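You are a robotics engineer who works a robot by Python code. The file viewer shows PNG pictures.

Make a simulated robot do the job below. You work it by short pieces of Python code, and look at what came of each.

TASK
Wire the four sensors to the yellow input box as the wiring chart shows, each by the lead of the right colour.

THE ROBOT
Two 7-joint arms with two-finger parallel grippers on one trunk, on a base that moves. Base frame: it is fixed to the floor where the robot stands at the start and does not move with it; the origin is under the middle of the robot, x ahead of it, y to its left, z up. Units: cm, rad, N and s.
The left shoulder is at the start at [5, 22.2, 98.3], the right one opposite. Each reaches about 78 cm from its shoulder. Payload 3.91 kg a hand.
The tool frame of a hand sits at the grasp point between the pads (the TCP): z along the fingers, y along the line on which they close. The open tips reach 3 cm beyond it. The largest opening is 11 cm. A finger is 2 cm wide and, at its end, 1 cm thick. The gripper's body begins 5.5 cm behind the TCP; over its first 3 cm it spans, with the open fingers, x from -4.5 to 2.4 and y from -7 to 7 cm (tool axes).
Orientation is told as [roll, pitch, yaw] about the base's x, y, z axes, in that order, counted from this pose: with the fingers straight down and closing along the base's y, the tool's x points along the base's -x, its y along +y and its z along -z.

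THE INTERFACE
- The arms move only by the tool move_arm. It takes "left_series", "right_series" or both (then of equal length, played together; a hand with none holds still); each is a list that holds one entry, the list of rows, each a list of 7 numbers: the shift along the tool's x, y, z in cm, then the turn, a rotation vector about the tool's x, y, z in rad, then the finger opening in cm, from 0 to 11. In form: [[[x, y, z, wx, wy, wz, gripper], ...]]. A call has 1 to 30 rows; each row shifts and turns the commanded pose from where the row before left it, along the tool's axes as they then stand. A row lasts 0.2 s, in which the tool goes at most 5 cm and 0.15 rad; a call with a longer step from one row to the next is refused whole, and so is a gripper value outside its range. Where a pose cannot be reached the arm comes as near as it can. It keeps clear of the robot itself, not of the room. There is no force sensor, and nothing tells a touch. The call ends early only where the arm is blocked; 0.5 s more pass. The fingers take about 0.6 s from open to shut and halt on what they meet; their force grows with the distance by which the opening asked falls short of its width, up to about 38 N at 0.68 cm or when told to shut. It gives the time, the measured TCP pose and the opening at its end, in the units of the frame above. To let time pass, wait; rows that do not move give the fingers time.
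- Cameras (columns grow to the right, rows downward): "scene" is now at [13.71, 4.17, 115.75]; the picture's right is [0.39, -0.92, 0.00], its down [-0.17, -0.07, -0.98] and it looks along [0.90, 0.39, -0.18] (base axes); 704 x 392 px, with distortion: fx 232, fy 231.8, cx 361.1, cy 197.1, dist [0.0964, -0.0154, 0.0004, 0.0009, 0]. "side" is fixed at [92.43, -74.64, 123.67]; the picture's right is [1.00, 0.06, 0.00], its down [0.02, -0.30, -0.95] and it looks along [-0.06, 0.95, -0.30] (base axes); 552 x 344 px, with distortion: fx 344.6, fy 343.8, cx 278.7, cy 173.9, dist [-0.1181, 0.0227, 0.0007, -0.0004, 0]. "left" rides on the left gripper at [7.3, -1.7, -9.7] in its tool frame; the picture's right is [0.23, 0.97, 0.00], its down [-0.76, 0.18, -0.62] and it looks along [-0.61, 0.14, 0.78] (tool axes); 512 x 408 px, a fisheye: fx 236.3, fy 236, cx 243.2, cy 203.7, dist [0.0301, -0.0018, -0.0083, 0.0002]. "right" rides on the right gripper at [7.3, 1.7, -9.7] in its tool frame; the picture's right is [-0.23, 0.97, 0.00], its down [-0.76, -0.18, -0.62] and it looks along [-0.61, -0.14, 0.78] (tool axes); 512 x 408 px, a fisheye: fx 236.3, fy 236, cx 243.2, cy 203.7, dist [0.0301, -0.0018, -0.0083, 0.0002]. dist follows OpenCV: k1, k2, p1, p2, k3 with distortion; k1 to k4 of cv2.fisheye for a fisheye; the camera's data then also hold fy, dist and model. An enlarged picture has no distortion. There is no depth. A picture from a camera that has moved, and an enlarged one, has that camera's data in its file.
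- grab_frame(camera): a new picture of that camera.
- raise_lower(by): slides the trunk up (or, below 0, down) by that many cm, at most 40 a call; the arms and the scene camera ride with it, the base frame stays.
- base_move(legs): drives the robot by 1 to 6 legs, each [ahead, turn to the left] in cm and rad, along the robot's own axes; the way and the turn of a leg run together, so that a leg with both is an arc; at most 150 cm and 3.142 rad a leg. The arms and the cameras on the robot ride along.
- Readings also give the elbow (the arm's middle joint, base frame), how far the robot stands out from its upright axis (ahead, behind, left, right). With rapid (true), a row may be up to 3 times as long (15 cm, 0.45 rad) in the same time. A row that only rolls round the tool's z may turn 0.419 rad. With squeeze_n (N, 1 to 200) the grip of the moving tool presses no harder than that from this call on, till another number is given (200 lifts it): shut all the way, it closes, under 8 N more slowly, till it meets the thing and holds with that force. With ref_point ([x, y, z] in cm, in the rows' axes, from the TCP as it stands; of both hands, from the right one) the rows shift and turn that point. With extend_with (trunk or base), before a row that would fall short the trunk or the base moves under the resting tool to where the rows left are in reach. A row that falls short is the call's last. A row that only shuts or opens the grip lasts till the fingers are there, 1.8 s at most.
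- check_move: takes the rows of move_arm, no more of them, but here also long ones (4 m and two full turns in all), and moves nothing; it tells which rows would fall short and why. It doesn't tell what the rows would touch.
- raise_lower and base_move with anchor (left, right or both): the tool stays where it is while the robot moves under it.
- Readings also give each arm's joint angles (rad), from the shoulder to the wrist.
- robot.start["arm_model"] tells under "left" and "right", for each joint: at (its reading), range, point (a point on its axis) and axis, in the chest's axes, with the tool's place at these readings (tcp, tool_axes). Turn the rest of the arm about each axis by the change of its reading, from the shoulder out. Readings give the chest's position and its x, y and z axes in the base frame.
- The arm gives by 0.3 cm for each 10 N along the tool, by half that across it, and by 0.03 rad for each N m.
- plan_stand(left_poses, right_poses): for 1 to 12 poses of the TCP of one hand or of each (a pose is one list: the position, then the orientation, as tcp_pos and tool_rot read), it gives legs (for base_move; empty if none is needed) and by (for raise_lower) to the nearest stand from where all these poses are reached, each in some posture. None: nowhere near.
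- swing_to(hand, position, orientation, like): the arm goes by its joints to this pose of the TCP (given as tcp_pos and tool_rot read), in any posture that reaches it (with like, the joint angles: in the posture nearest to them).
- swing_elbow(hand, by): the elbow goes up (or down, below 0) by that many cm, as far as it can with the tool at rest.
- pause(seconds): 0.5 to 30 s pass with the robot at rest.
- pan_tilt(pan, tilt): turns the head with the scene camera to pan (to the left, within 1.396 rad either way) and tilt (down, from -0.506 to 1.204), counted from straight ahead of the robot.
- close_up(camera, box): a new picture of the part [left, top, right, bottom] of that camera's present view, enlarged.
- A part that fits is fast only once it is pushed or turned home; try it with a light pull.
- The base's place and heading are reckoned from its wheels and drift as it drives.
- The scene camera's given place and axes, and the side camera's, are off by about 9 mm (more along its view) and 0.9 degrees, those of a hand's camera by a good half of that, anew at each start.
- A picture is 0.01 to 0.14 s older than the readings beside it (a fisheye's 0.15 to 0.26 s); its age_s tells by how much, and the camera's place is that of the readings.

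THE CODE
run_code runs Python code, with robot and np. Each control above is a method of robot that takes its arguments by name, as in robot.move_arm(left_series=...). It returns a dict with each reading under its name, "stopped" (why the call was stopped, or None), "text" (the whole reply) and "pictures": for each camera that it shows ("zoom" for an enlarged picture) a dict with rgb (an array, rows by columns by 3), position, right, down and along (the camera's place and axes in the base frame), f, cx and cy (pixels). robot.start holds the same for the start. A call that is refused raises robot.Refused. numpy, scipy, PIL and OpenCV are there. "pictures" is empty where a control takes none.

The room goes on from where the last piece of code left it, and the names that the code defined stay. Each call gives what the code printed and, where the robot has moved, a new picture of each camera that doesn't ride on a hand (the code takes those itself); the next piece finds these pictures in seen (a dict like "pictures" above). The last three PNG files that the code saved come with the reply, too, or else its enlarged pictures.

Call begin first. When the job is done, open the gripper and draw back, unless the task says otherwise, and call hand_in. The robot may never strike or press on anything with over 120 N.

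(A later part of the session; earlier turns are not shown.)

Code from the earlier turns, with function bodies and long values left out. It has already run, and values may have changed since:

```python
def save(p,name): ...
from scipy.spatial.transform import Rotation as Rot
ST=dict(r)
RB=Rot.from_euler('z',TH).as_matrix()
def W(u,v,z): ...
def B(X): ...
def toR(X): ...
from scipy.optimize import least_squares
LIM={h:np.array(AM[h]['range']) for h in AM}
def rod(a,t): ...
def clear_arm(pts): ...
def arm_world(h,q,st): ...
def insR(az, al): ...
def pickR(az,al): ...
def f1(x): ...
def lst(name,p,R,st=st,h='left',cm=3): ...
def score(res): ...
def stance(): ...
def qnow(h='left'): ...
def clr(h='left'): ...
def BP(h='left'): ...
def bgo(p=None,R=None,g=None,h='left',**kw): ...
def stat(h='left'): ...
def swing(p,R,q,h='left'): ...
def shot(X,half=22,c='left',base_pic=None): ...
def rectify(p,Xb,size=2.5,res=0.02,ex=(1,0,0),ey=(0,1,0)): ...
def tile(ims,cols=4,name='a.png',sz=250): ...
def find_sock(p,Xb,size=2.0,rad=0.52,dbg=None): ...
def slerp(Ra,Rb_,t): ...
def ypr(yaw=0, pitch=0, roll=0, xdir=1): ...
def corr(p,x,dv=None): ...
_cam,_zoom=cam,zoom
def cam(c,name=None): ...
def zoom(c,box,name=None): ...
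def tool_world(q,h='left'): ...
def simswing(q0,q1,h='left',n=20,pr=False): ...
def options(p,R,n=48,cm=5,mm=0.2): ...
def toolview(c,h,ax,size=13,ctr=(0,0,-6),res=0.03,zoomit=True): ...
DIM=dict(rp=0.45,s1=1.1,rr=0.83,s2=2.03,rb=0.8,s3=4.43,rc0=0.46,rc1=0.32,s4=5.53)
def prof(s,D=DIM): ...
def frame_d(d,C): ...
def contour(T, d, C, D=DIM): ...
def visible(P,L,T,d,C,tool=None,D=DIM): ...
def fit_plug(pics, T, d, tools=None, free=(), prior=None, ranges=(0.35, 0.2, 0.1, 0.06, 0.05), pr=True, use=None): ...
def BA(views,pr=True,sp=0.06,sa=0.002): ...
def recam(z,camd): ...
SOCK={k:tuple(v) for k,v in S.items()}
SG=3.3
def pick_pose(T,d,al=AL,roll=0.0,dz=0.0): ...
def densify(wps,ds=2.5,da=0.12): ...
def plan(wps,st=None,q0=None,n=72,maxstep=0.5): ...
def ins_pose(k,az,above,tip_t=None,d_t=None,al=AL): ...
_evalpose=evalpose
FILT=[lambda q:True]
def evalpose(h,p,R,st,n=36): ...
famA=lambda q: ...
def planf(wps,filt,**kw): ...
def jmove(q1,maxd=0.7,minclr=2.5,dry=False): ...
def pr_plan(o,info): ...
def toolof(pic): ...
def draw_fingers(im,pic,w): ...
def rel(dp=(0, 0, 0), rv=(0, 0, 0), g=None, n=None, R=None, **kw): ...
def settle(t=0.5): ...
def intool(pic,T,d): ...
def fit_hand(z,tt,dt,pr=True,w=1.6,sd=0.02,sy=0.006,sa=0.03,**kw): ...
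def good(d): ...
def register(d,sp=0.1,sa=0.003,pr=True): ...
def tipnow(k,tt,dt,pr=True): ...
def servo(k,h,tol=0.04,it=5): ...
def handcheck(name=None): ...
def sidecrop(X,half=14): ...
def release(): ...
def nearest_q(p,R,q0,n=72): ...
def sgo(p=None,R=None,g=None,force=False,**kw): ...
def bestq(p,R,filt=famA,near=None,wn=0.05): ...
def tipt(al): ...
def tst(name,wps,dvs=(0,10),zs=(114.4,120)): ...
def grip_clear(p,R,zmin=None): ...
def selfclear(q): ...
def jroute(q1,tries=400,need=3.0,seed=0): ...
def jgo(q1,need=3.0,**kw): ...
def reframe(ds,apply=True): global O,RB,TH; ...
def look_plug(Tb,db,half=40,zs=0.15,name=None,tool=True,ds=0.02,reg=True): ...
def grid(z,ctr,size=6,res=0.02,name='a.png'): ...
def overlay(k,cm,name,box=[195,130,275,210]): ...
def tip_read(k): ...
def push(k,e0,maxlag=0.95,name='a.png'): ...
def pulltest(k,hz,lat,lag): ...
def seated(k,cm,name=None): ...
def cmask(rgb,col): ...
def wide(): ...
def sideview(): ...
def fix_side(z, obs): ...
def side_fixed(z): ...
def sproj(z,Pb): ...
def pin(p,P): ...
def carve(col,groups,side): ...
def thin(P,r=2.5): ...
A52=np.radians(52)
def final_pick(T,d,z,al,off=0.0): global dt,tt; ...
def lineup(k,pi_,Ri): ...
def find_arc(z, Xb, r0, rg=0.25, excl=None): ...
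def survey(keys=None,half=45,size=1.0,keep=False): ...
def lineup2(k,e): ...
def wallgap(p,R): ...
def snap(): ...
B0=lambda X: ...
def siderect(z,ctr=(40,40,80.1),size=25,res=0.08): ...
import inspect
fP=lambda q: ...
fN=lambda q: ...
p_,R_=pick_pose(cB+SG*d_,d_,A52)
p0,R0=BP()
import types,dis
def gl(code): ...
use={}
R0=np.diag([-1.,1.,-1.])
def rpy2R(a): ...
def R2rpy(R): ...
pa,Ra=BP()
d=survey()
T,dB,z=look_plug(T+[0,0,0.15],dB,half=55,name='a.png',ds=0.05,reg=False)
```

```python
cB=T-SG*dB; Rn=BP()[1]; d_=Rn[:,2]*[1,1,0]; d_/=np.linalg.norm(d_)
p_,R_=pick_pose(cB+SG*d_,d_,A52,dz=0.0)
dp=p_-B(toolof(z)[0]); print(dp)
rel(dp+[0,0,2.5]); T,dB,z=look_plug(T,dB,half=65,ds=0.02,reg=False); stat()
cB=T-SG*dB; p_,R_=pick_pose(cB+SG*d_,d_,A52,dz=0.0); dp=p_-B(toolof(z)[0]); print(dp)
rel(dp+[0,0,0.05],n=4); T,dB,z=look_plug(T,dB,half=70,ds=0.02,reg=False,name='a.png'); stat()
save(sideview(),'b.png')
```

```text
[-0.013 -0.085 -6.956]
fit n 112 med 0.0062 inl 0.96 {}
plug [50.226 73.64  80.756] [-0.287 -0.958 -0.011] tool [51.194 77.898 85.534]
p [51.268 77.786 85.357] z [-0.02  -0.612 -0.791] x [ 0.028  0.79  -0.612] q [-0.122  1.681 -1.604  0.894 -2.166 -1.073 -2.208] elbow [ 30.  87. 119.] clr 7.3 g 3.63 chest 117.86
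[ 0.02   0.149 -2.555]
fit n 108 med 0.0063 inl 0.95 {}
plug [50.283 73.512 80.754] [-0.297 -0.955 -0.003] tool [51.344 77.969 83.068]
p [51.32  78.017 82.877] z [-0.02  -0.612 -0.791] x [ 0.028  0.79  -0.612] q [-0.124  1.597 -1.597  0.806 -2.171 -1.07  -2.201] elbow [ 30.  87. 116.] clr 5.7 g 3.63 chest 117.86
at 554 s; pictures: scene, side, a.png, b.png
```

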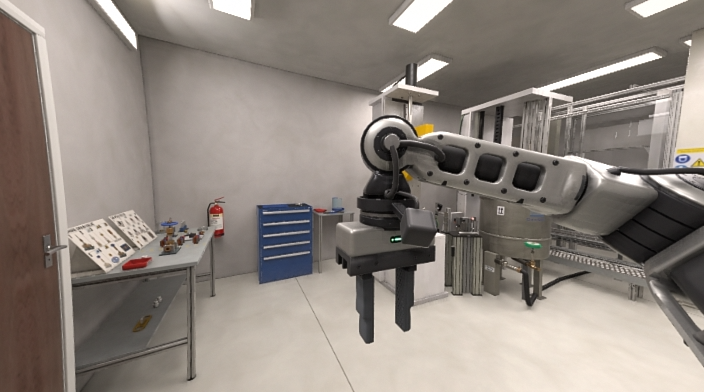

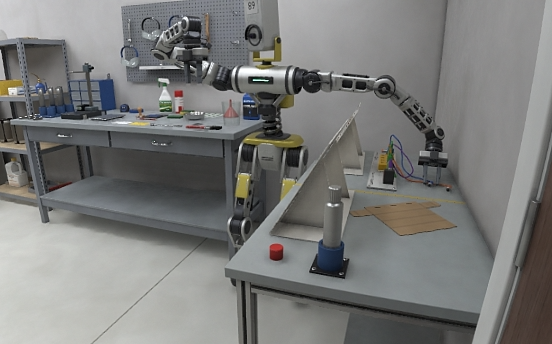

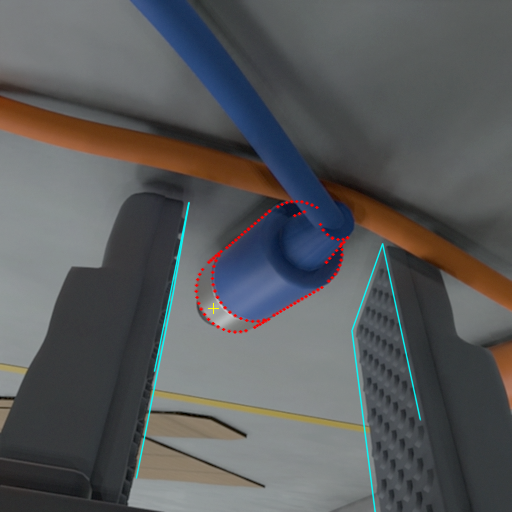

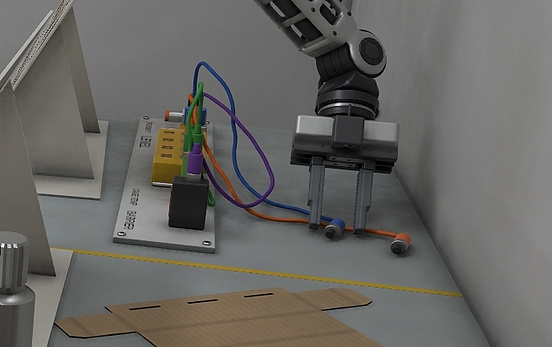

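```python
ims=[]
rel(g=2.4,n=2); rel(g=1.9,n=2); rel(g=1.55,n=2); rel(n=1); snap(); rel(g=0,n=1); rel(n=2); snap(); stat()
rel(g=1.8,n=2); rel(g=2.6,n=2); rel(n=1); snap()
T,dB,z=look_plug(cB+SG*d_,d_,half=70,ds=0.01,reg=False,name='a.png'); stat()
print(intool(z,W(*T),RB@dB))
tile(ims,3,'b.png',400)
```

```text
[51.323 78.007 82.887] 1.54
[51.323 78.007 82.887] 1.42
p [51.323 78.007 82.887] z [-0.02  -0.612 -0.791] x [ 0.028  0.79  -0.612] q [-0.124  1.597 -1.597  0.806 -2.171 -1.07  -2.201] elbow [ 30.  87. 116.] clr 5.7 g 1.42 chest 117.86
[51.323 78.007 82.887] 2.64
fit n 92 med 0.0161 inl 0.67 {}
plug [51.521 73.565 80.75 ] [ 0.012 -0.999 -0.037] tool [51.343 77.968 83.071]
p [51.323 78.007 82.887] z [-0.02  -0.612 -0.791] x [ 0.028  0.79  -0.612] q [-0.124  1.597 -1.597  0.806 -2.171 -1.07  -2.201] elbow [ 30.  87. 116.] clr 5.7 g 2.64 chest 117.86
(array([-2.047,  0.321,  4.529]), array([-0.766,  0.045,  0.642]))
at 560 s; pictures: scene, side, a.png, b.png
```

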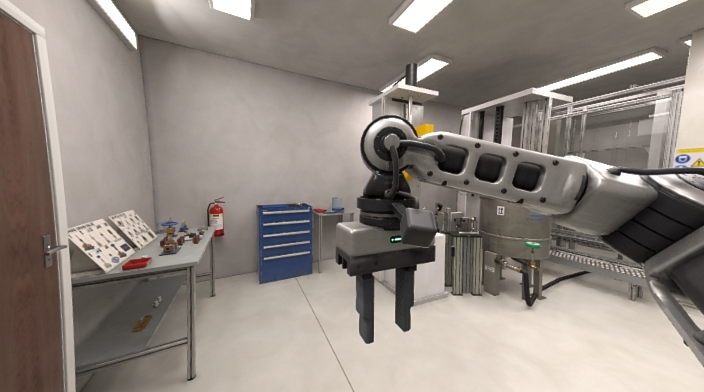

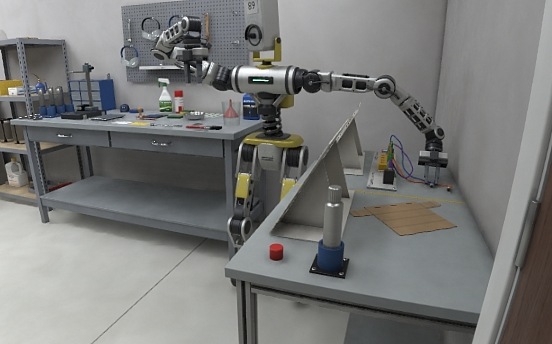

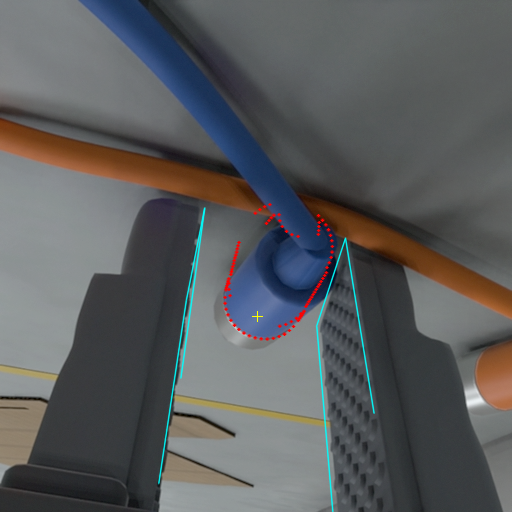

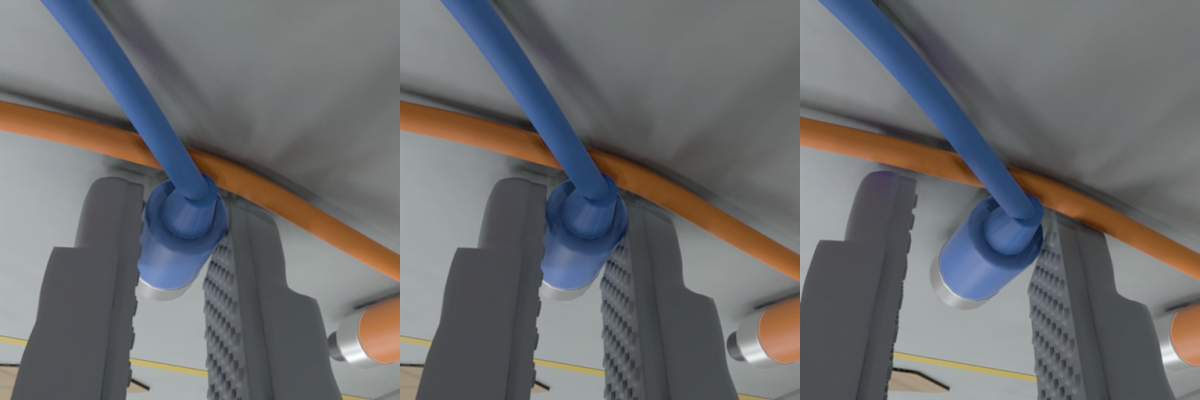

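```python
def multi(z,c0,az0,name='a.png',dus=(-0.3,0,0.3),dvs=(-0.4,0,0.4),das=(-0.12,0,0.12),zc=80.75):
    best=[]
    for du in dus:
        for dv in dvs:
            for da in das:
                d1=np.array([np.cos(az0+da),np.sin(az0+da),0]); T1=np.array([c0[0]+du,c0[1]+dv,zc])+SG*d1
                import io,contextlib
                with contextlib.redirect_stdout(io.StringIO()) as f_:
                    Tq,dq,D,im=fit_plug([z],W(*T1),RB@d1,tools=[(*toolof(z),ST['left_grip_width'])],prior=lambda T,d:[(T[2]-zc)/0.1,d[2]/0.01])
                s_=f_.getvalue().split(); 
                best.append((float(s_[s_.index('inl')+1]),-float(s_[s_.index('med')+1]),int(s_[s_.index('n')+1]),B(Tq),RB.T@dq,im[0]))
    best.sort(key=lambda x:(x[0],x[1]),reverse=True)
    for b in best[:3]: print(b[:5])
    save(draw_fingers(best[0][5],z,ST['left_grip_width']),name); return best[0][3],best[0][4]
T,dB=multi(z,cB+[0.4,0,0],-1.7)
print(intool(z,W(*T),RB@dB))
```

```text
(0.97, -0.0036, 99, array([51.155, 72.5  , 80.741]), array([-0.158, -0.988,  0.002]))
(0.97, -0.004, 99, array([51.154, 72.496, 80.741]), array([-0.158, -0.988,  0.002]))
(0.96, -0.0037, 101, array([51.162, 72.45 , 80.718]), array([-0.155, -0.988, -0.003]))
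(array([-2.891, -0.009,  5.197]), array([-0.785, -0.124,  0.607]))
at 560 s; pictures: a.png
```

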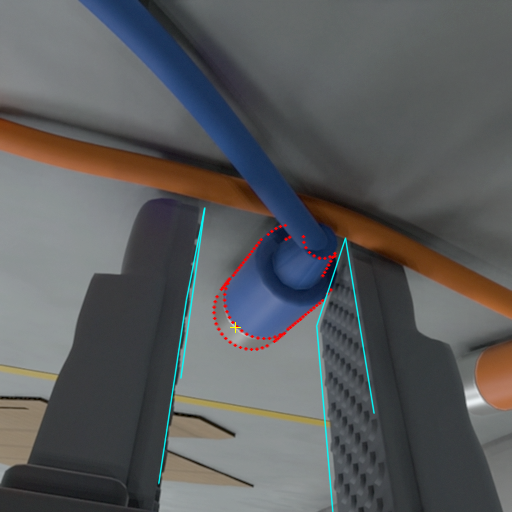

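```python
cB=T-SG*dB; p_,R_=pick_pose(cB+SG*d_,d_,A52,dz=0.0); dp=p_-B(toolof(z)[0]); dp[2]=0; dp[0]*=0.7; print(dp)
rel(dp,n=3); T,dB,z=look_plug(T,dB,half=70,ds=0.005,zs=0.08,reg=False); print('open',*intool(z,W(*T),RB@dB))
cB=T-SG*dB
rel(g=1.9,n=1); rel(g=0,n=1); rel(n=2); settle()
z=zoom('left',[170,90,320,240]); pz,Rz=toolof(z)
def onbench(z,c0,zc=80.75):
    pz,Rz=toolof(z); d1=Rz[:,2]*[1,1,0]; d1/=np.linalg.norm(d1); c=W(*c0); c=c-Rz[:,1]*((c-pz)@Rz[:,1]); c[2]=zc
    Tq,dq,D,im=fit_plug([z],c+SG*d1,d1,tools=[(pz,Rz,1.6)],prior=lambda T,d:[((T-SG*d)[2]-zc)/0.03,d[2]/0.012,(d@Rz[:,1])/0.006])
    t,dd=intool(z,Tq,dq); print('tip',t,'dir',dd,'alpha',f1(np.degrees(np.arctan2(-dd[0],dd[2]))),'centre',t-SG*dd); return t,dd,draw_fingers(im[0],z,1.6)
tt0,dt0,im=onbench(z,cB); save(im,'a.png'); stat()
```

```text
[ 0.26  -0.964  0.   ]
fit n 103 med 0.0051 inl 0.91 {}
plug [50.937 72.082 80.64 ] [-0.251 -0.968 -0.   ] tool [51.523 77.153 82.985]
open [-2.589 -0.419  4.968] [-0.771 -0.219  0.597]
fit n 48 med 0.0066 inl 1.0 {}
tip [-3.124  0.093  5.127] dir [-0.81   0.024  0.586] alpha 54.1 centre [-0.452  0.015  3.191]
p [51.76  77.027 83.017] z [-0.02  -0.612 -0.791] x [ 0.028  0.79  -0.612] q [-0.106  1.588 -1.573  0.78  -2.218 -1.056 -2.164] elbow [ 30.  87. 116.] clr 5.5 g 1.47 chest 117.86
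at 563 s; pictures: scene, side, a.png
```

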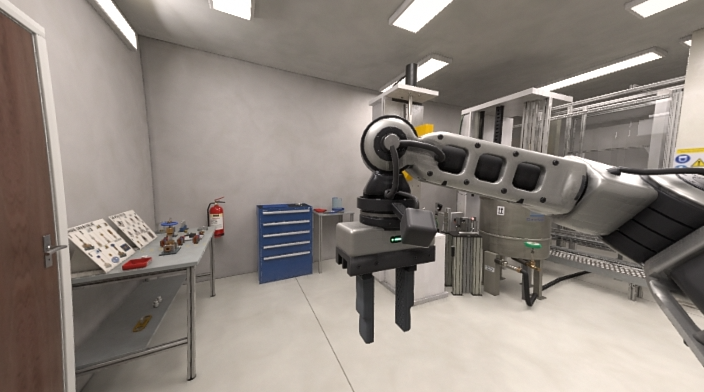

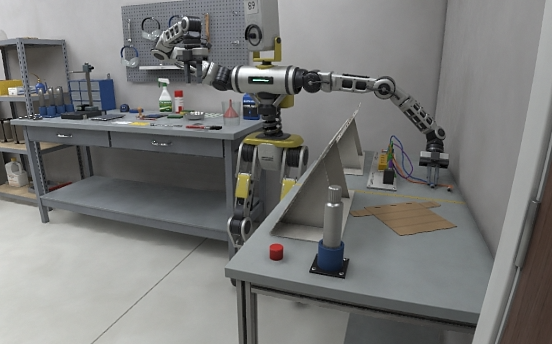

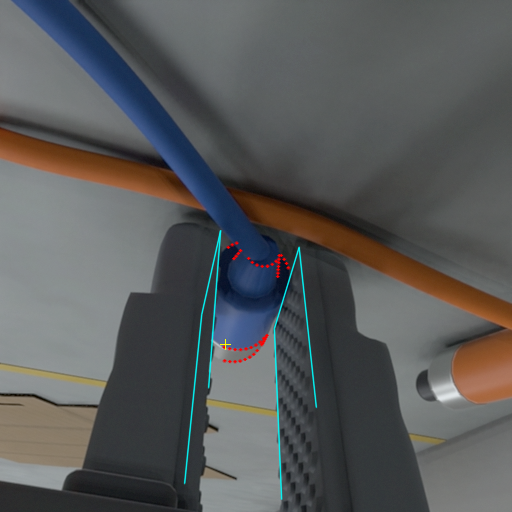

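```python
ims=[]
rel(1.5*d_+[-0.3,0,0.08],n=4); rel([0,0,-0.08],n=1); snap()
rel(g=1.7,n=2); rel(g=2.3,n=2); rel(n=1); snap(); rel(n=5); snap()
settle(); z=zoom('left',[170,90,320,240]); pz,Rz=toolof(z); c1=B(pz+Rz@(tt0-SG*dt0))
T,dB=multi(z,c1,-1.68,dus=(0,0.25),dvs=(-0.6,0),das=(-0.1,0.05)); print('open',*intool(z,W(*T),RB@dB)); stat()
tile(ims,3,'b.png',400)
```

```text
[51.37  75.66  83.007] 1.47
[51.323 75.679 82.987] 2.32
[51.323 75.679 82.987] 2.32
(0.98, -0.0047, 87, array([50.789, 69.993, 80.656]), array([-0.183, -0.983, -0.001]))
(0.98, -0.0047, 87, array([50.788, 69.986, 80.655]), array([-0.184, -0.983, -0.001]))
(0.98, -0.005, 89, array([50.792, 70.064, 80.675]), array([-0.181, -0.984, -0.003]))
open [-2.997 -0.243  5.338] [-0.78  -0.148  0.608]
p [51.323 75.679 82.987] z [-0.02  -0.612 -0.791] x [ 0.028  0.79  -0.612] q [-0.077  1.607 -1.531  0.819 -2.278 -1.004 -2.147] elbow [ 30.  87. 117.] clr 5.9 g 2.32 chest 117.86
at 568 s; pictures: scene, side, a.png, b.png
```

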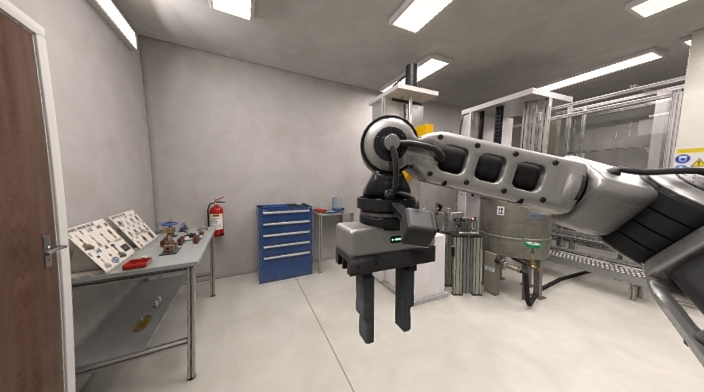

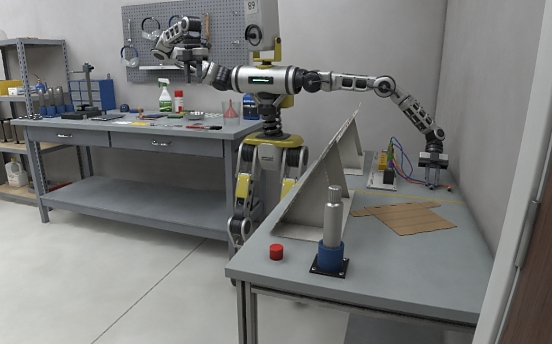

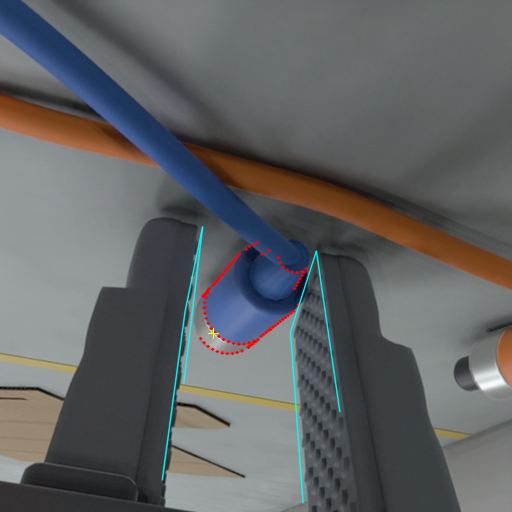

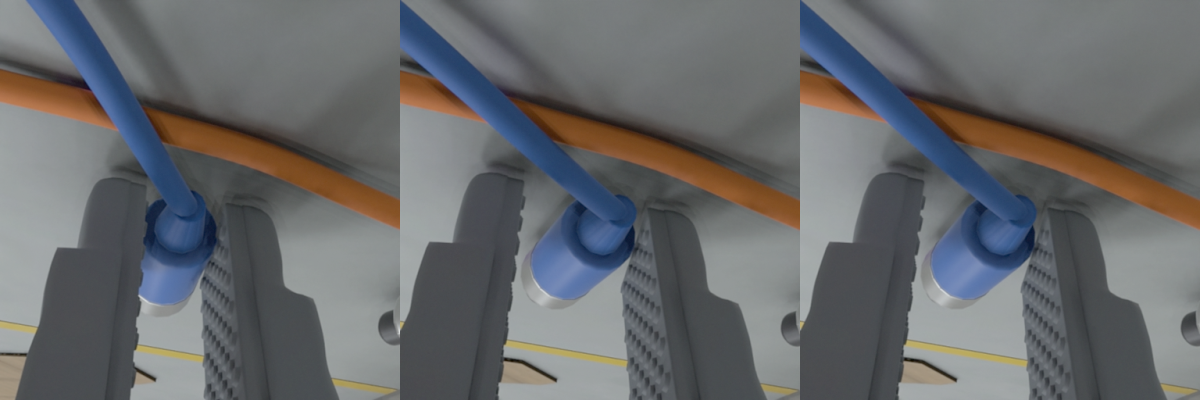

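```python
cB=T-SG*dB; az=-1.69; d_=np.array([np.cos(az),np.sin(az),0]); p_,R_=pick_pose(cB+SG*d_,d_,A52,dz=0.0); dp=p_-B(toolof(z)[0]); dp[2]=-0.03; print(dp)
rel(dp+[0,0,0.2],rv=[0,0,-0.09],g=3.0,n=4); rel([0,0,-0.2],n=1)
T,dB,z=look_plug(T,dB,half=70,ds=0.005,zs=0.08,reg=False,name='b.png'); t_,dd_=intool(z,W(*T),RB@dB); print('open',t_,dd_,'centre',t_-SG*dd_); stat()
```

```text
[ 0.312 -1.149 -0.03 ]
fit n 101 med 0.0168 inl 0.71 {}
plug [51.464 68.59  80.209] [-0.086 -0.996 -0.003] tool [51.555 74.411 82.983]
open [-2.862  0.608  5.747] [-0.787  0.034  0.616] centre [-0.266  0.496  3.713]
p [51.705 74.404 83.057] z [-0.074 -0.609 -0.789] x [ 0.094  0.784 -0.614] q [-0.045  1.538 -1.492  0.661 -2.417 -1.082 -2.089] elbow [ 30.  87. 115.] clr 4.5 g 3.06 chest 117.86
at 571 s; pictures: scene, side, b.png
```

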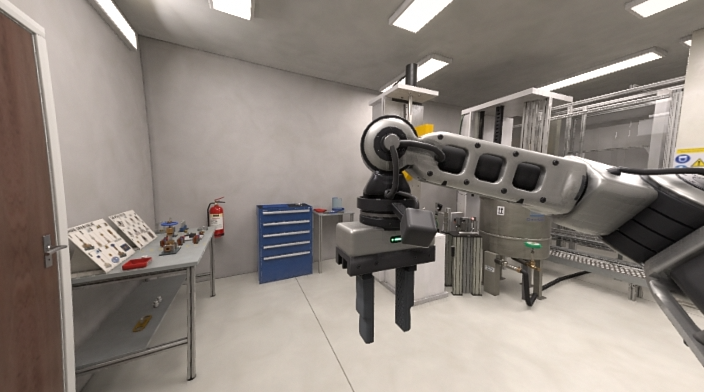

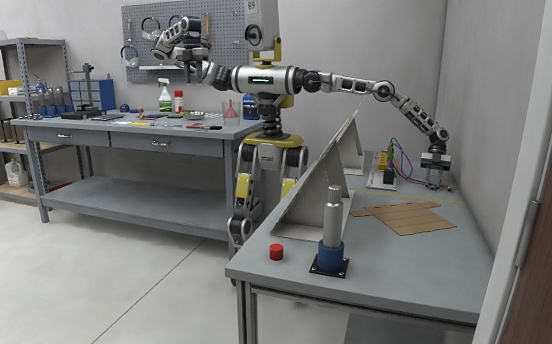

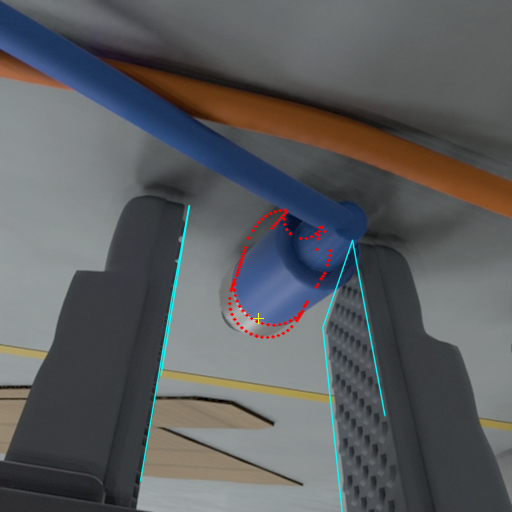

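```python
T,dB=multi(z,cB+[0.6,-0.2,0],-1.9,dus=(-0.2,0.1),dvs=(-0.6,0),das=(-0.1,0.05)); t_,dd_=intool(z,W(*T),RB@dB); print('open',t_,dd_,'centre',t_-SG*dd_)
```

```text
(0.97, -0.0043, 98, array([50.996, 69.811, 80.597]), array([-0.298, -0.954,  0.002]))
(0.97, -0.0051, 97, array([50.998, 69.833, 80.603]), array([-0.298, -0.955,  0.002]))
(0.97, -0.0053, 96, array([51.005, 69.889, 80.616]), array([-0.295, -0.955, -0.   ]))
open [-2.189 -0.003  4.73 ] [-0.777 -0.182  0.602] centre [0.376 0.596 2.743]
at 571 s; pictures: a.png
```

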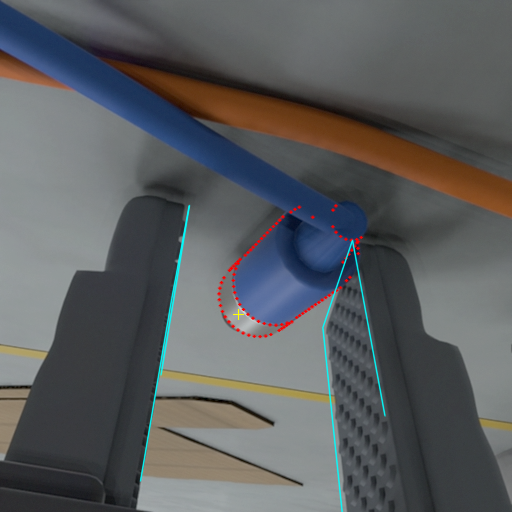

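```python
cB=T-SG*dB
rel([0.35,-0.1,-0.05],g=2.2,n=2); rel(g=0,n=1); rel(n=2); settle()
z=zoom('left',[170,90,320,240]); tt0,dt0,im=onbench(z,cB+[0,0.25,0],80.7); save(im,'a.png'); stat()
rel([0,0,0.6],n=3); rel([0,0,1.4],n=3); settle()
z=zoom('left',[170,90,320,240]); tt,dt,im=fit_hand(z,tt0,dt0,sa=0.02); save(im,'b.png'); stat()
save(_zoom('side',[415,150,460,200]),'c.png')
```

```text
fit n 34 med 0.0119 inl 0.82 {}
tip [-2.505 -0.005  4.81 ] dir [-0.811 -0.001  0.585] alpha 54.2 centre [ 0.173 -0.     2.881]
p [51.849 74.37  82.957] z [-0.076 -0.609 -0.789] x [ 0.094  0.784 -0.614] q [-0.037  1.517 -1.487  0.618 -2.44  -1.096 -2.066] elbow [ 30.  87. 114.] clr 4.0 g 1.42 chest 117.86
fit n 42 med 0.0081 inl 0.69 {}
tip [-2.639  0.023  4.741] dir [-0.81   0.002  0.586] alpha 54.1 centre [0.035 0.017 2.807]
p [52.05  74.237 84.897] z [-0.076 -0.609 -0.789] x [ 0.094  0.784 -0.614] q [-0.049  1.588 -1.492  0.698 -2.419 -1.093 -2.077] elbow [ 30.  87. 116.] clr 5.5 g 1.42 chest 117.86
at 575 s; pictures: scene, side, a.png, b.png, c.png
```

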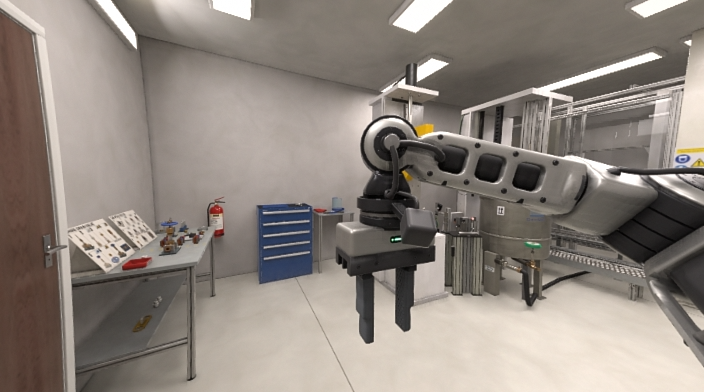

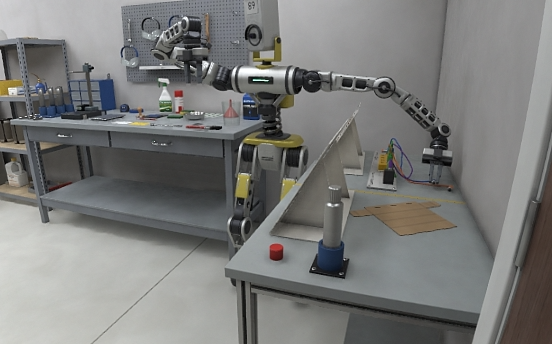

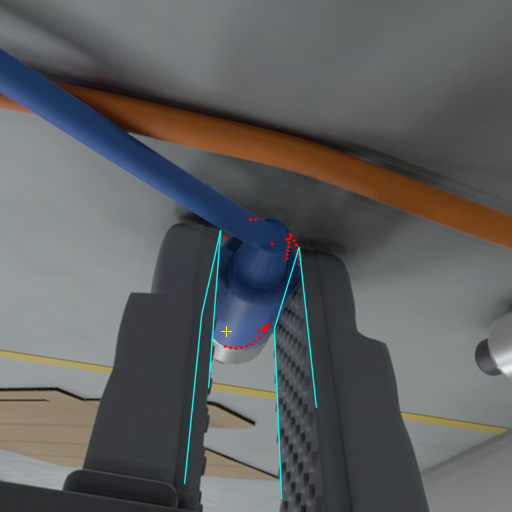

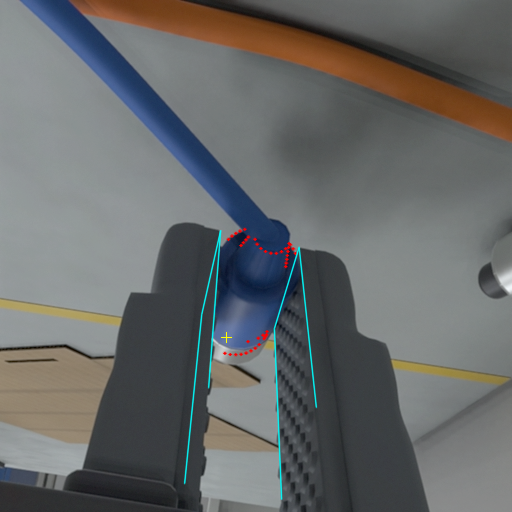

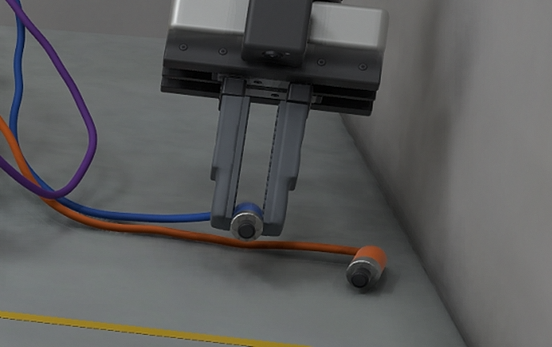

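```python
import io,contextlib
def hand_multi(z,c0,als=(50,56,62,68),offs=(-0.3,0,0.3),sd=0.3,name='a.png'):
    res=[]
    for a in als:
        for o in offs:
            d1=np.array([-np.sin(np.radians(a)),0,np.cos(np.radians(a))]); c=np.array(c0)+o*np.array([0.8,0,0.6])
            with contextlib.redirect_stdout(io.StringIO()) as f_: t,dd,im=fit_hand(z,c+SG*d1,d1,sd=sd,sa=0.2,w=1.5,ranges=(0.3,0.15,0.1,0.06,0.05))
            s_=f_.getvalue().split(); res.append((float(s_[s_.index('inl')+1]),-float(s_[s_.index('med')+1]),int(s_[s_.index('n')+1]),f1(np.degrees(np.arctan2(-dd[0],dd[2]))),t,dd,t-SG*dd,im))
    res.sort(key=lambda x:x[0]*x[2],reverse=True)
    for r_ in res[:6]: print(r_[:5],r_[6])
    save(res[0][7],name); return res[0][4],res[0][5]
zz=zoom('left',[205,125,285,205]); save(np.clip(255*(zz['rgb']/255.)**0.55,0,255).astype(np.uint8),'b.png')
t_,dd_=hand_multi(zz,[0.15,0,2.6]); print(DIM)
```

```text
(0.98, -0.0076, 50, 56.8, array([-2.565, -0.011,  4.136])) [ 0.196 -0.033  2.328]
(0.98, -0.0073, 50, 56.8, array([-2.567, -0.011,  4.137])) [ 0.194 -0.033  2.33 ]
(0.98, -0.0082, 50, 56.8, array([-2.567, -0.01 ,  4.138])) [ 0.194 -0.032  2.331]
(0.98, -0.0075, 50, 56.8, array([-2.57 , -0.01 ,  4.141])) [ 0.192 -0.032  2.334]
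(0.98, -0.0071, 50, 56.9, array([-2.574, -0.009,  4.144])) [ 0.189 -0.031  2.339]
(0.64, -0.0172, 69, 43.0, array([-1.279, -0.216,  3.19 ])) [ 0.972 -0.275  0.777]
{'rp': 0.445, 's1': 1.13, 'rr': 0.817, 's2': 2.057, 'rb': 0.8, 's3': 4.37, 'rc0': 0.5, 'rc1': 0.315, 's4': 5.48}
at 575 s; pictures: b.png, a.png
```

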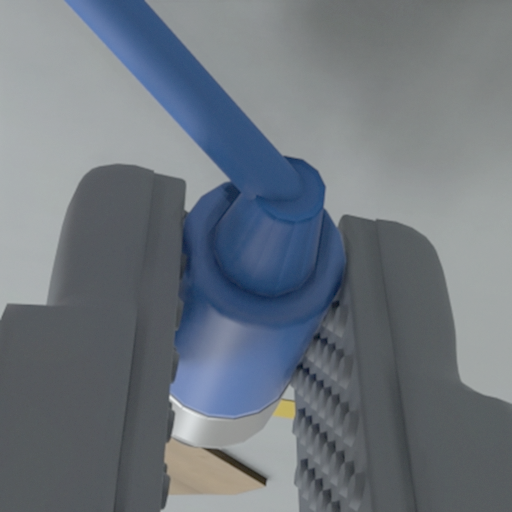

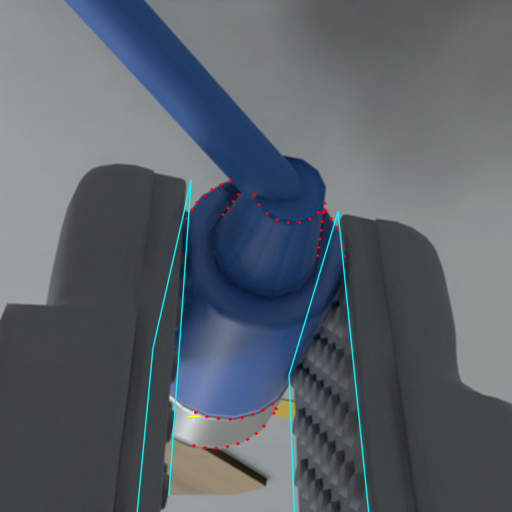

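```python
tt,dt=t_,dd_.copy(); dt[1]=0; dt/=np.linalg.norm(dt); c=t_-SG*dd_; c[1]=0; tt=c+SG*dt; al=np.arctan2(-dt[0],dt[2]); print(tt,dt,al)
zs_=_zoom('side',[428,174,444,190]); save(np.clip(255*(zs_['rgb']/255.)**0.6,0,255).astype(np.uint8),'a.png')
pb,Rb_=BP()
for nm,x in (('tip',tt),('ringfront',tt-1.13*dt),('lowcorner',[1,0.75,3]),('frontcorner',[-1,0.75,3]),('lowcorner-',[1,-0.75,3]),('frontcorner-',[-1,-0.75,3])):
    print(nm,sproj(zs_,pb+Rb_@np.array(x)))
```

```text
[-2.565  0.     4.136] [-0.836  0.     0.548] 0.9907991544522629
tip [241.758 200.255]
ringfront [242.516 190.71 ]
lowcorner [270.019 211.537]
frontcorner [275.405 184.625]
lowcorner- [207.375 203.388]
frontcorner- [211.876 176.494]
at 575 s; pictures: a.png
```

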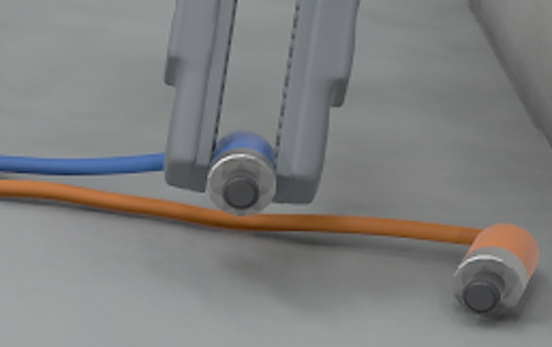

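```python
st1=stance(); st2=(st1[0],st1[1]+9.6,st1[2],st1[3]); print(st1)
def bodygap(p,R,keys):
    # least distance of gripper points to the axes of standing plugs (up to 3 cm over their tails)
    pts=[[x,y,z] for x in np.linspace(-4.5,2.4,6) for y in np.linspace(-7,7,15) for z in(-5.5,-7,-8.5,-11)]+[[x,y,z] for x in(-1,1) for y in(-2.3,2.3) for z in np.linspace(-5.5,3,9)]
    P=p+np.array(pts)@R.T; out={}
    for k in keys:
        S_=np.array(SOCK[k]); top=S_[2]-1.15+5.5; dz=np.maximum(0,P[:,2]-top); out[k]=round(float(np.sqrt(((P[:,:2]-S_[:2])**2).sum(1)+dz**2).min()-0.8),1)
    return out
pa,Ra=BP()
for az in (2.4,2.5,2.6,2.7,2.8):
    pi_,Ri=ins_pose('lev',az,-1.1,tt,al=al)
    wps=[(pa+[-1,12,9],Ra),(np.array([49,97,97.]),ypr(0,0,0,1)),(np.array([45,104,98.]),insR(2.1,0.7)),(pi_+[0,0,6],Ri),(pi_,Ri)]
    o,info=planf(wps,fN,st=st2); print(az,bodygap(pi_,Ri,['X1','X2'])); pr_plan(o,info)
    pi_,Ri=ins_pose('prox',az,-1.1,tt,al=al); print('   prox',bodygap(pi_,Ri,['lev']))
```

```text
(np.float64(-21.966167727259336), np.float64(93.34981947234147), np.float64(-1.5890738514722744), np.float64(117.79703968525185))
2.4 {'X1': 2.9, 'X2': 1.7}
(0.37, 'clr', 6.6, 'margin', 0.33)
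   [51.  86.2 93.9] [ 1.51  2.06 -1.93  1.02  2.53 -1.08 -1.48] 6.6 0.33
   [ 46.5 101.4  97.6] [ 0.51  2.1  -1.54  1.25  2.2  -1.34 -0.69] 13.4 0.46
   [ 36.1 107.5  89.6] [ 0.36  1.8  -1.8   1.18  2.43 -1.53 -0.33] 9.4 0.44
   prox {'lev': 0.4}
2.5 {'X1': 3.4, 'X2': 2.7}
(0.41, 'clr', 6.6, 'margin', 0.33)
   [51.  86.2 93.9] [ 1.51  2.06 -1.93  1.02  2.53 -1.08 -1.48] 6.6 0.33
   [ 46.5 101.4  97.6] [ 0.41  2.11 -1.53  1.25  2.27 -1.29 -0.72] 13.6 0.46
   [ 36.2 107.7  89.6] [ 0.39  1.78 -1.88  1.11  2.53 -1.57 -0.34] 8.9 0.34
   prox {'lev': 1.2}
2.6 {'X1': 3.8, 'X2': 3.7}
(0.53, 'clr', 6.6, 'margin', 0.3)
   [51.  86.2 93.9] [ 1.51  2.06 -1.93  1.02  2.53 -1.08 -1.48] 6.6 0.33
   [ 46.5 101.4  97.6] [ 0.41  2.11 -1.53  1.25  2.27 -1.29 -0.72] 13.6 0.46
   [ 36.3 107.8  89.6] [ 0.65  1.77 -2.11  1.03  2.55 -1.64 -0.31] 8.3 0.31
   prox {'lev': 1.9}
2.7 {'X1': 4.1, 'X2': 4.7}
(0.78, 'clr', 6.6, 'margin', 0.24)
   [51.  86.2 93.9] [ 1.51  2.06 -1.93  1.02  2.53 -1.08 -1.48] 6.6 0.33
   [ 46.  102.2  97.8] [ 0.39  2.08 -1.52  1.22  2.25 -1.37 -0.66] 13.4 0.49
   [ 36.4 108.   89.6] [ 0.9   1.78 -2.33  0.96  2.58 -1.7  -0.27] 7.7 0.24
   prox {'lev': 2.7}
2.8 {'X1': 4.3, 'X2': 5.6}
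(1.21, 'clr', 6.6, 'margin', 0.11)
   [51.  86.2 93.9] [ 1.51  2.06 -1.93  1.02  2.53 -1.08 -1.48] 6.6 0.33
   [ 46.  102.2  97.8] [ 0.39  2.08 -1.52  1.22  2.25 -1.37 -0.66] 13.4 0.49
   [ 36.5 108.2  89.6] [ 0.88  1.74 -2.44  0.89  2.75 -1.72 -0.3 ] 7.3 0.11
   prox {'lev': 3.6}
at 575 s; pictures: none, as the robot has not moved
```

```python
ims=[]
sgo([51,78,91],pickR(-1.6,1.0)); snap()
sgo([50,88,96],ypr(0,0,0,1)); stat(); snap()
sgo([47,95,98],insR(2.0,0.6)); stat(); snap()
t_,dd_=handcheck()
tile(ims,3,'a.png',400); save(sideview(),'b.png'); save(cam('left')['rgb'],'c.png')
```

```text
[50.877 78.085 91.017] 1.42
p [50.121 87.933 95.867] z [ 0.004 -0.006 -1.   ] x [ 0.002  1.    -0.006] q [-0.555  2.108 -1.56   1.227 -2.466 -0.991 -1.955] elbow [ 26.  80. 129.] clr 13.3 g 1.42 chest 117.87
[50.121 87.933 95.867] 1.42
Traceback (most recent call last):
  File "code138", line 4, in <module>
    sgo([47,95,98],insR(2.0,0.6)); stat(); snap()
    ~~~^^^^^^^^^^^^^^^^^^^^^^^^^^
  File "code47", line 15, in sgo
    if (x is None or x[1]<min(0.08,m0-0.01) or x[0]<2.5) and not force: raise RuntimeError('look-ahead fails at %s %s'%(pp_.round(1),x))
                                                                        ^^^^^^^^^^^^^^^^^^^^^^^^^^^^^^^^^^^^^^^^^^^^^^^^^^^^^^^^^^^^^^^^
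RuntimeError: look-ahead fails at [47.6 93.6 97.6] (np.float64(12.263510455799313), np.float64(0.053077134898058986), array([-0.85 ,  2.125, -1.442,  1.178, -2.809, -1.134, -1.385]))
at 579 s; pictures: scene, side, 1897_zoom.png, 1900_zoom.png
```

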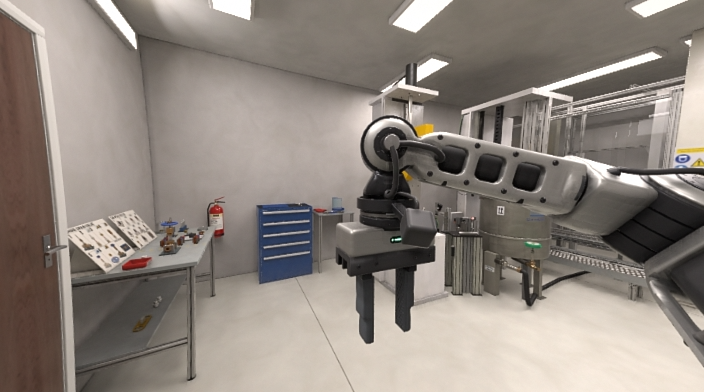

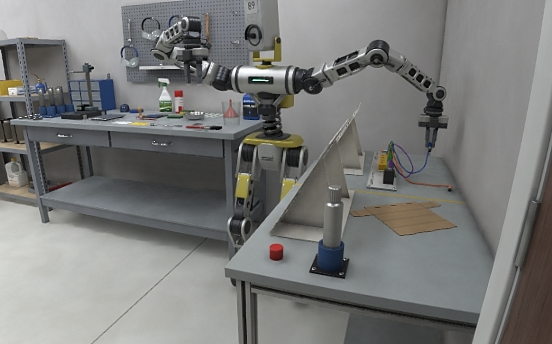

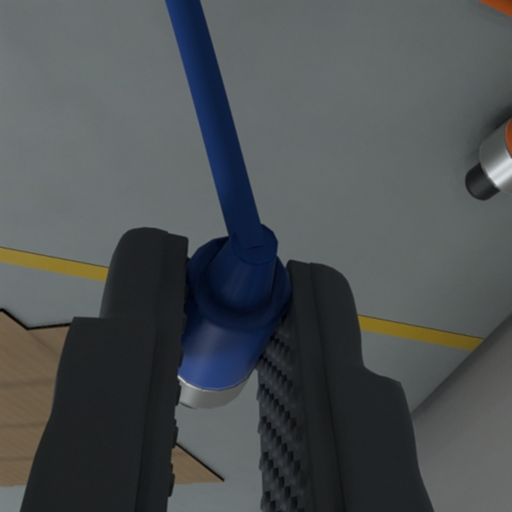

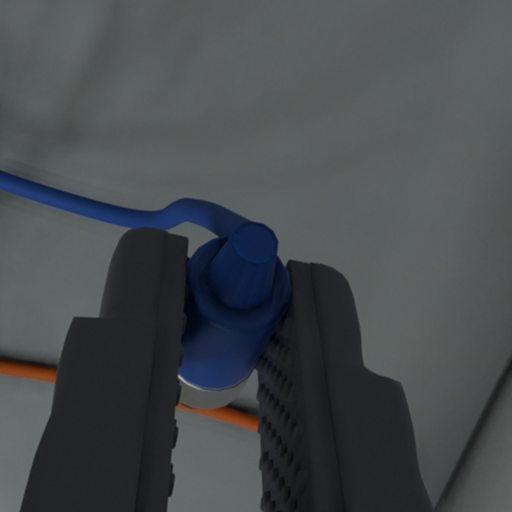

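```python
fNn=lambda q:famA(q) and q[5]<0 and q[4]<0
for dv in (0,10):
  for zc in (114.4,118,122):
    for az in (-1.2,-1.57,-2.0,-2.4,-2.8,3.1,2.7,2.3):
        pi_,Ri=ins_pose('lev',az,-1.1,tt,al=al)
        o,info=planf([(pi_+[0,0,5],Ri),(pi_,Ri)],fNn,st=(st1[0],st1[1]+dv,st1[2],zc),n=90)
        if o: print(dv,zc,az,info,o[-1][2].round(2))
```

```text
10 114.4 3.1 (1.54, 'clr', 3.2, 'margin', 0.07) [-0.7   1.64 -1.53  0.83 -2.79 -1.88 -0.48]
at 579 s; pictures: none, as the robot has not moved
```

```python
def hold_tcp(qs,pt,j6,w=(1,1,1,1)):
    def f(x):
        q=np.array([*x,qs[4],j6,qs[6]]); p,R=tool_world(q); L=LIM['left'][:4]
        m=np.minimum(x-L[:,0],L[:,1]-x)
        return np.concatenate([(p-pt)/0.3,(x-qs[:4])*w,8*np.maximum(0,0.25-m)])
    x=least_squares(f,qs[:4]).x; return np.array([*x,qs[4],j6,qs[6]])
for pt in ([48,97,97],[50,97,96],[50,100,94]):
    pt=np.array(pt,float); Rv=ypr(2.3,0,0,1)
    qv=qnow(); qv[6]+=2.3; x=nearest_q(pt,Rv,qv,120); qv=x[2]; print(pt,qv.round(2))
    q=qv
    for j6 in np.linspace(qv[5],0,5)[1:]:
        q=hold_tcp(q,pt,j6); p,R=tool_world(q); pts=arm_world('left',q,stance())
        print('  ',q.round(2),p.round(1),R[:,2].round(2),'elb',pts[3].round(0),f1(clear_arm(pts)),f1(grip_clear(p,R)),f1(selfclear(q)))
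```

```text
[48. 97. 97.] [-0.47  2.07 -1.85  1.32 -2.3  -1.04  0.06]
   [-0.44  2.17 -1.79  1.48 -2.3  -0.78  0.06] [48. 97. 97.] [ 0.14  0.08 -0.99] elb [ 26.  81. 132.] 14.4 7.2 6.9
   [-0.41  2.24 -1.74  1.62 -2.3  -0.52  0.06] [48. 97. 97.] [ 0.27  0.16 -0.95] elb [ 25.  81. 133.] 15.1 8.1 8.1
   [-0.38  2.28 -1.68  1.73 -2.3  -0.26  0.06] [48. 97. 97.] [ 0.38  0.25 -0.89] elb [ 24.  81. 134.] 15.6 8.7 9.2
   [-0.35  2.3  -1.61  1.81 -2.3   0.    0.06] [48. 97. 97.] [ 0.47  0.34 -0.81] elb [ 24.  81. 135.] 15.3 8.8 10.0
[50. 97. 96.] [-0.48  2.   -1.84  1.19 -2.29 -1.08  0.11]
   [-0.45  2.1  -1.79  1.38 -2.29 -0.81  0.11] [50. 97. 96.] [ 0.15  0.07 -0.99] elb [ 27.  82. 130.] 13.6 5.3 6.7
   [-0.42  2.17 -1.73  1.52 -2.29 -0.54  0.11] [50. 97. 96.] [ 0.28  0.15 -0.95] elb [ 26.  82. 132.] 14.5 6.1 8.1
   [-0.39  2.22 -1.67  1.64 -2.29 -0.27  0.11] [50. 97. 96.] [ 0.39  0.24 -0.89] elb [ 25.  81. 133.] 15.0 7.0 9.2
   [-0.36  2.24 -1.6   1.73 -2.29  0.    0.11] [50. 97. 96.] [ 0.49  0.33 -0.81] elb [ 25.  82. 134.] 15.2 7.7 10.0
[ 50. 100.  94.] [-0.51  1.89 -1.91  1.14 -2.18 -1.11  0.03]
   [-0.47  2.   -1.84  1.33 -2.18 -0.83  0.03] [ 50. 100.  94.] [ 0.14  0.08 -0.99] elb [ 28.  83. 128.] 12.3 5.2 6.7
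   [-0.44  2.08 -1.78  1.48 -2.18 -0.55  0.03] [ 50. 100.  94.] [ 0.27  0.17 -0.95] elb [ 27.  82. 130.] 13.4 5.7 8.0
   [-0.4   2.13 -1.71  1.59 -2.18 -0.28  0.03] [ 50. 100.  94.] [ 0.37  0.27 -0.89] elb [ 26.  82. 131.] 14.0 5.7 9.2
   [-0.37  2.15 -1.64  1.67 -2.18  0.    0.03] [ 50. 100.  94.] [ 0.46  0.38 -0.8 ] elb [ 26.  82. 131.] 14.3 5.8 10.0
at 579 s; pictures: none, as the robot has not moved
```

```python
ims=[]; svs=[]
sgo([49,97,97],ypr(0.0,0,0,1)); svs.append(sideview())
sgo([48,97,97],ypr(1.3,0,0,1)); svs.append(sideview()); snap()
sgo([48,97,97],ypr(2.6,0,0,1)); svs.append(sideview()); snap(); stat()
tile(ims,2,'a.png',400); save(np.hstack([s['rgb'][:,100:480] for s in svs]),'b.png')
```

```text
[48.209 96.8   96.797] 1.42
[48.178 97.071 96.867] 1.42
p [48.178 97.071 96.867] z [-0.001 -0.003 -1.   ] x [-0.516 -0.857  0.003] q [-0.799  2.019 -1.77   1.3   -2.039 -1.187  0.258] elbow [ 28.  79. 126.] clr 11.5 g 1.42 chest 117.87
at 590 s; pictures: scene, side, a.png, b.png
```

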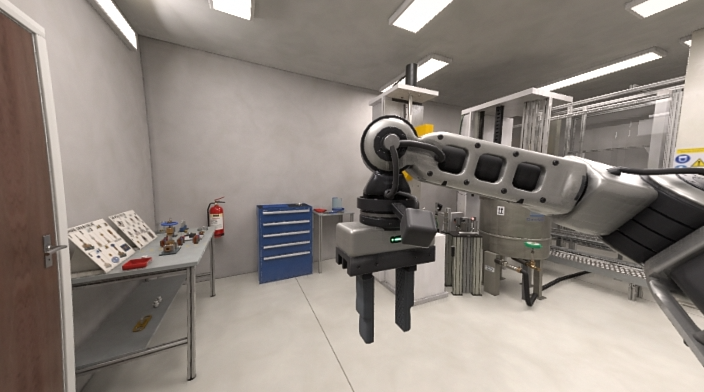

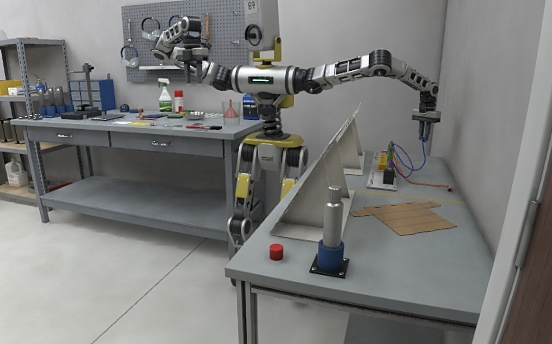

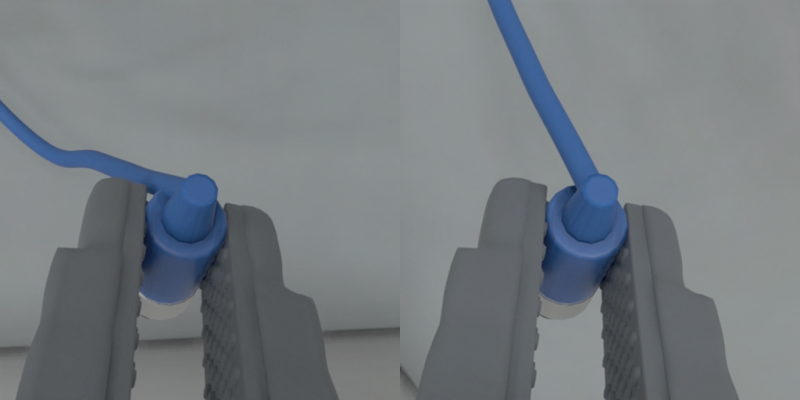

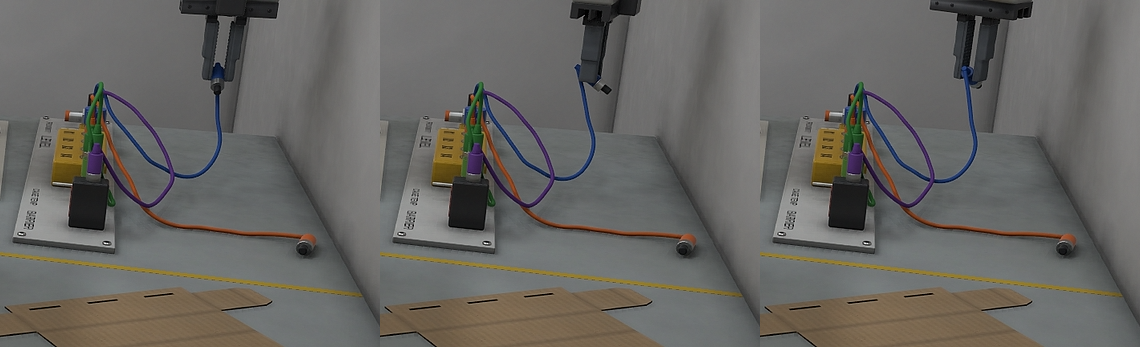

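```python
def flip(pt):
    q=qnow(); pt=np.array(pt,float); path=[q]
    for j6 in np.linspace(q[5],0,4)[1:]: path.append(hold_tcp(path[-1],pt,j6))
    sg=1 if q[4]<0 else -1
    def other(q): x=q.copy(); x[4]+=sg*np.pi; x[6]-=sg*np.pi; x[5]*=-1; return x
    a=path[-1].copy(); a[5]=np.sign(q[5])*0.12
    return path[1:-1]+[a,other(a)]+[other(x) for x in path[-2::-1]]
fp=flip([48,97,97])
for q in fp: print(q.round(2),tool_world(q)[0].round(1))
svs=[]
for q in fp[:3]: jmove(q)
svs.append(sideview())
jmove(fp[3]); svs.append(sideview())
for q in fp[4:]: jmove(q)
svs.append(sideview()); save(np.hstack([s['rgb'][:,100:480] for s in svs]),'b.png'); handcheck('a.png');
```

```text
[-0.75  2.18 -1.69  1.55 -2.04 -0.79  0.26] [48. 97. 97.]
[-0.69  2.27 -1.59  1.71 -2.04 -0.4   0.26] [48. 97. 97.]
[-0.64  2.3  -1.48  1.81 -2.04 -0.12  0.26] [46.9 95.6 95.6]
[-0.64  2.3  -1.48  1.81  1.1   0.12 -2.88] [46.9 95.6 95.6]
[-0.69  2.27 -1.59  1.71  1.1   0.4  -2.88] [48. 97. 97.]
[-0.75  2.18 -1.69  1.55  1.1   0.79 -2.88] [48. 97. 97.]
[-0.8   2.02 -1.77  1.3   1.1   1.19 -2.88] [48.2 97.3 96.9]
p [47.966 97.015 97.007] z [ 0.199  0.148 -0.969] x [-0.43  -0.875 -0.222] q [-0.764  2.169 -1.693  1.541 -2.021 -0.808  0.257] elbow [ 26.  77. 129.] clr 13.3 g 1.42 chest 117.79
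p [47.959 96.961 96.937] z [ 0.357  0.3   -0.885] x [-0.348 -0.836 -0.424] q [-0.73   2.257 -1.588  1.7   -1.983 -0.421  0.225] elbow [ 24.  76. 131.] clr 14.4 g 1.42 chest 117.93
p [46.931 95.579 95.747] z [ 0.42   0.363 -0.832] x [-0.313 -0.802 -0.508] q [-0.654  2.297 -1.491  1.801 -1.967 -0.147  0.192] elbow [ 23.  76. 132.] clr 14.6 g 1.42 chest 117.81
differs [-0.645  2.301 -1.484  1.808 -0.125  0.013 -1.653] [-0.62   2.29  -1.496  1.798 -0.754  0.019 -1.035]
Traceback (most recent call last):
  File "code142", line 13, in <module>
    jmove(fp[3]); svs.append(sideview())
    ~~~~~^^^^^^^
  File "code33", line 18, in jmove
    if r.get('stopped') or np.abs(qnow()-q).max()>0.3: print('differs',q,qnow()); raise RuntimeError('posture')
                                                                                  ^^^^^^^^^^^^^^^^^^^^^^^^^^^^^
RuntimeError: posture
at 598 s; pictures: scene, side, 1923_zoom.png
```

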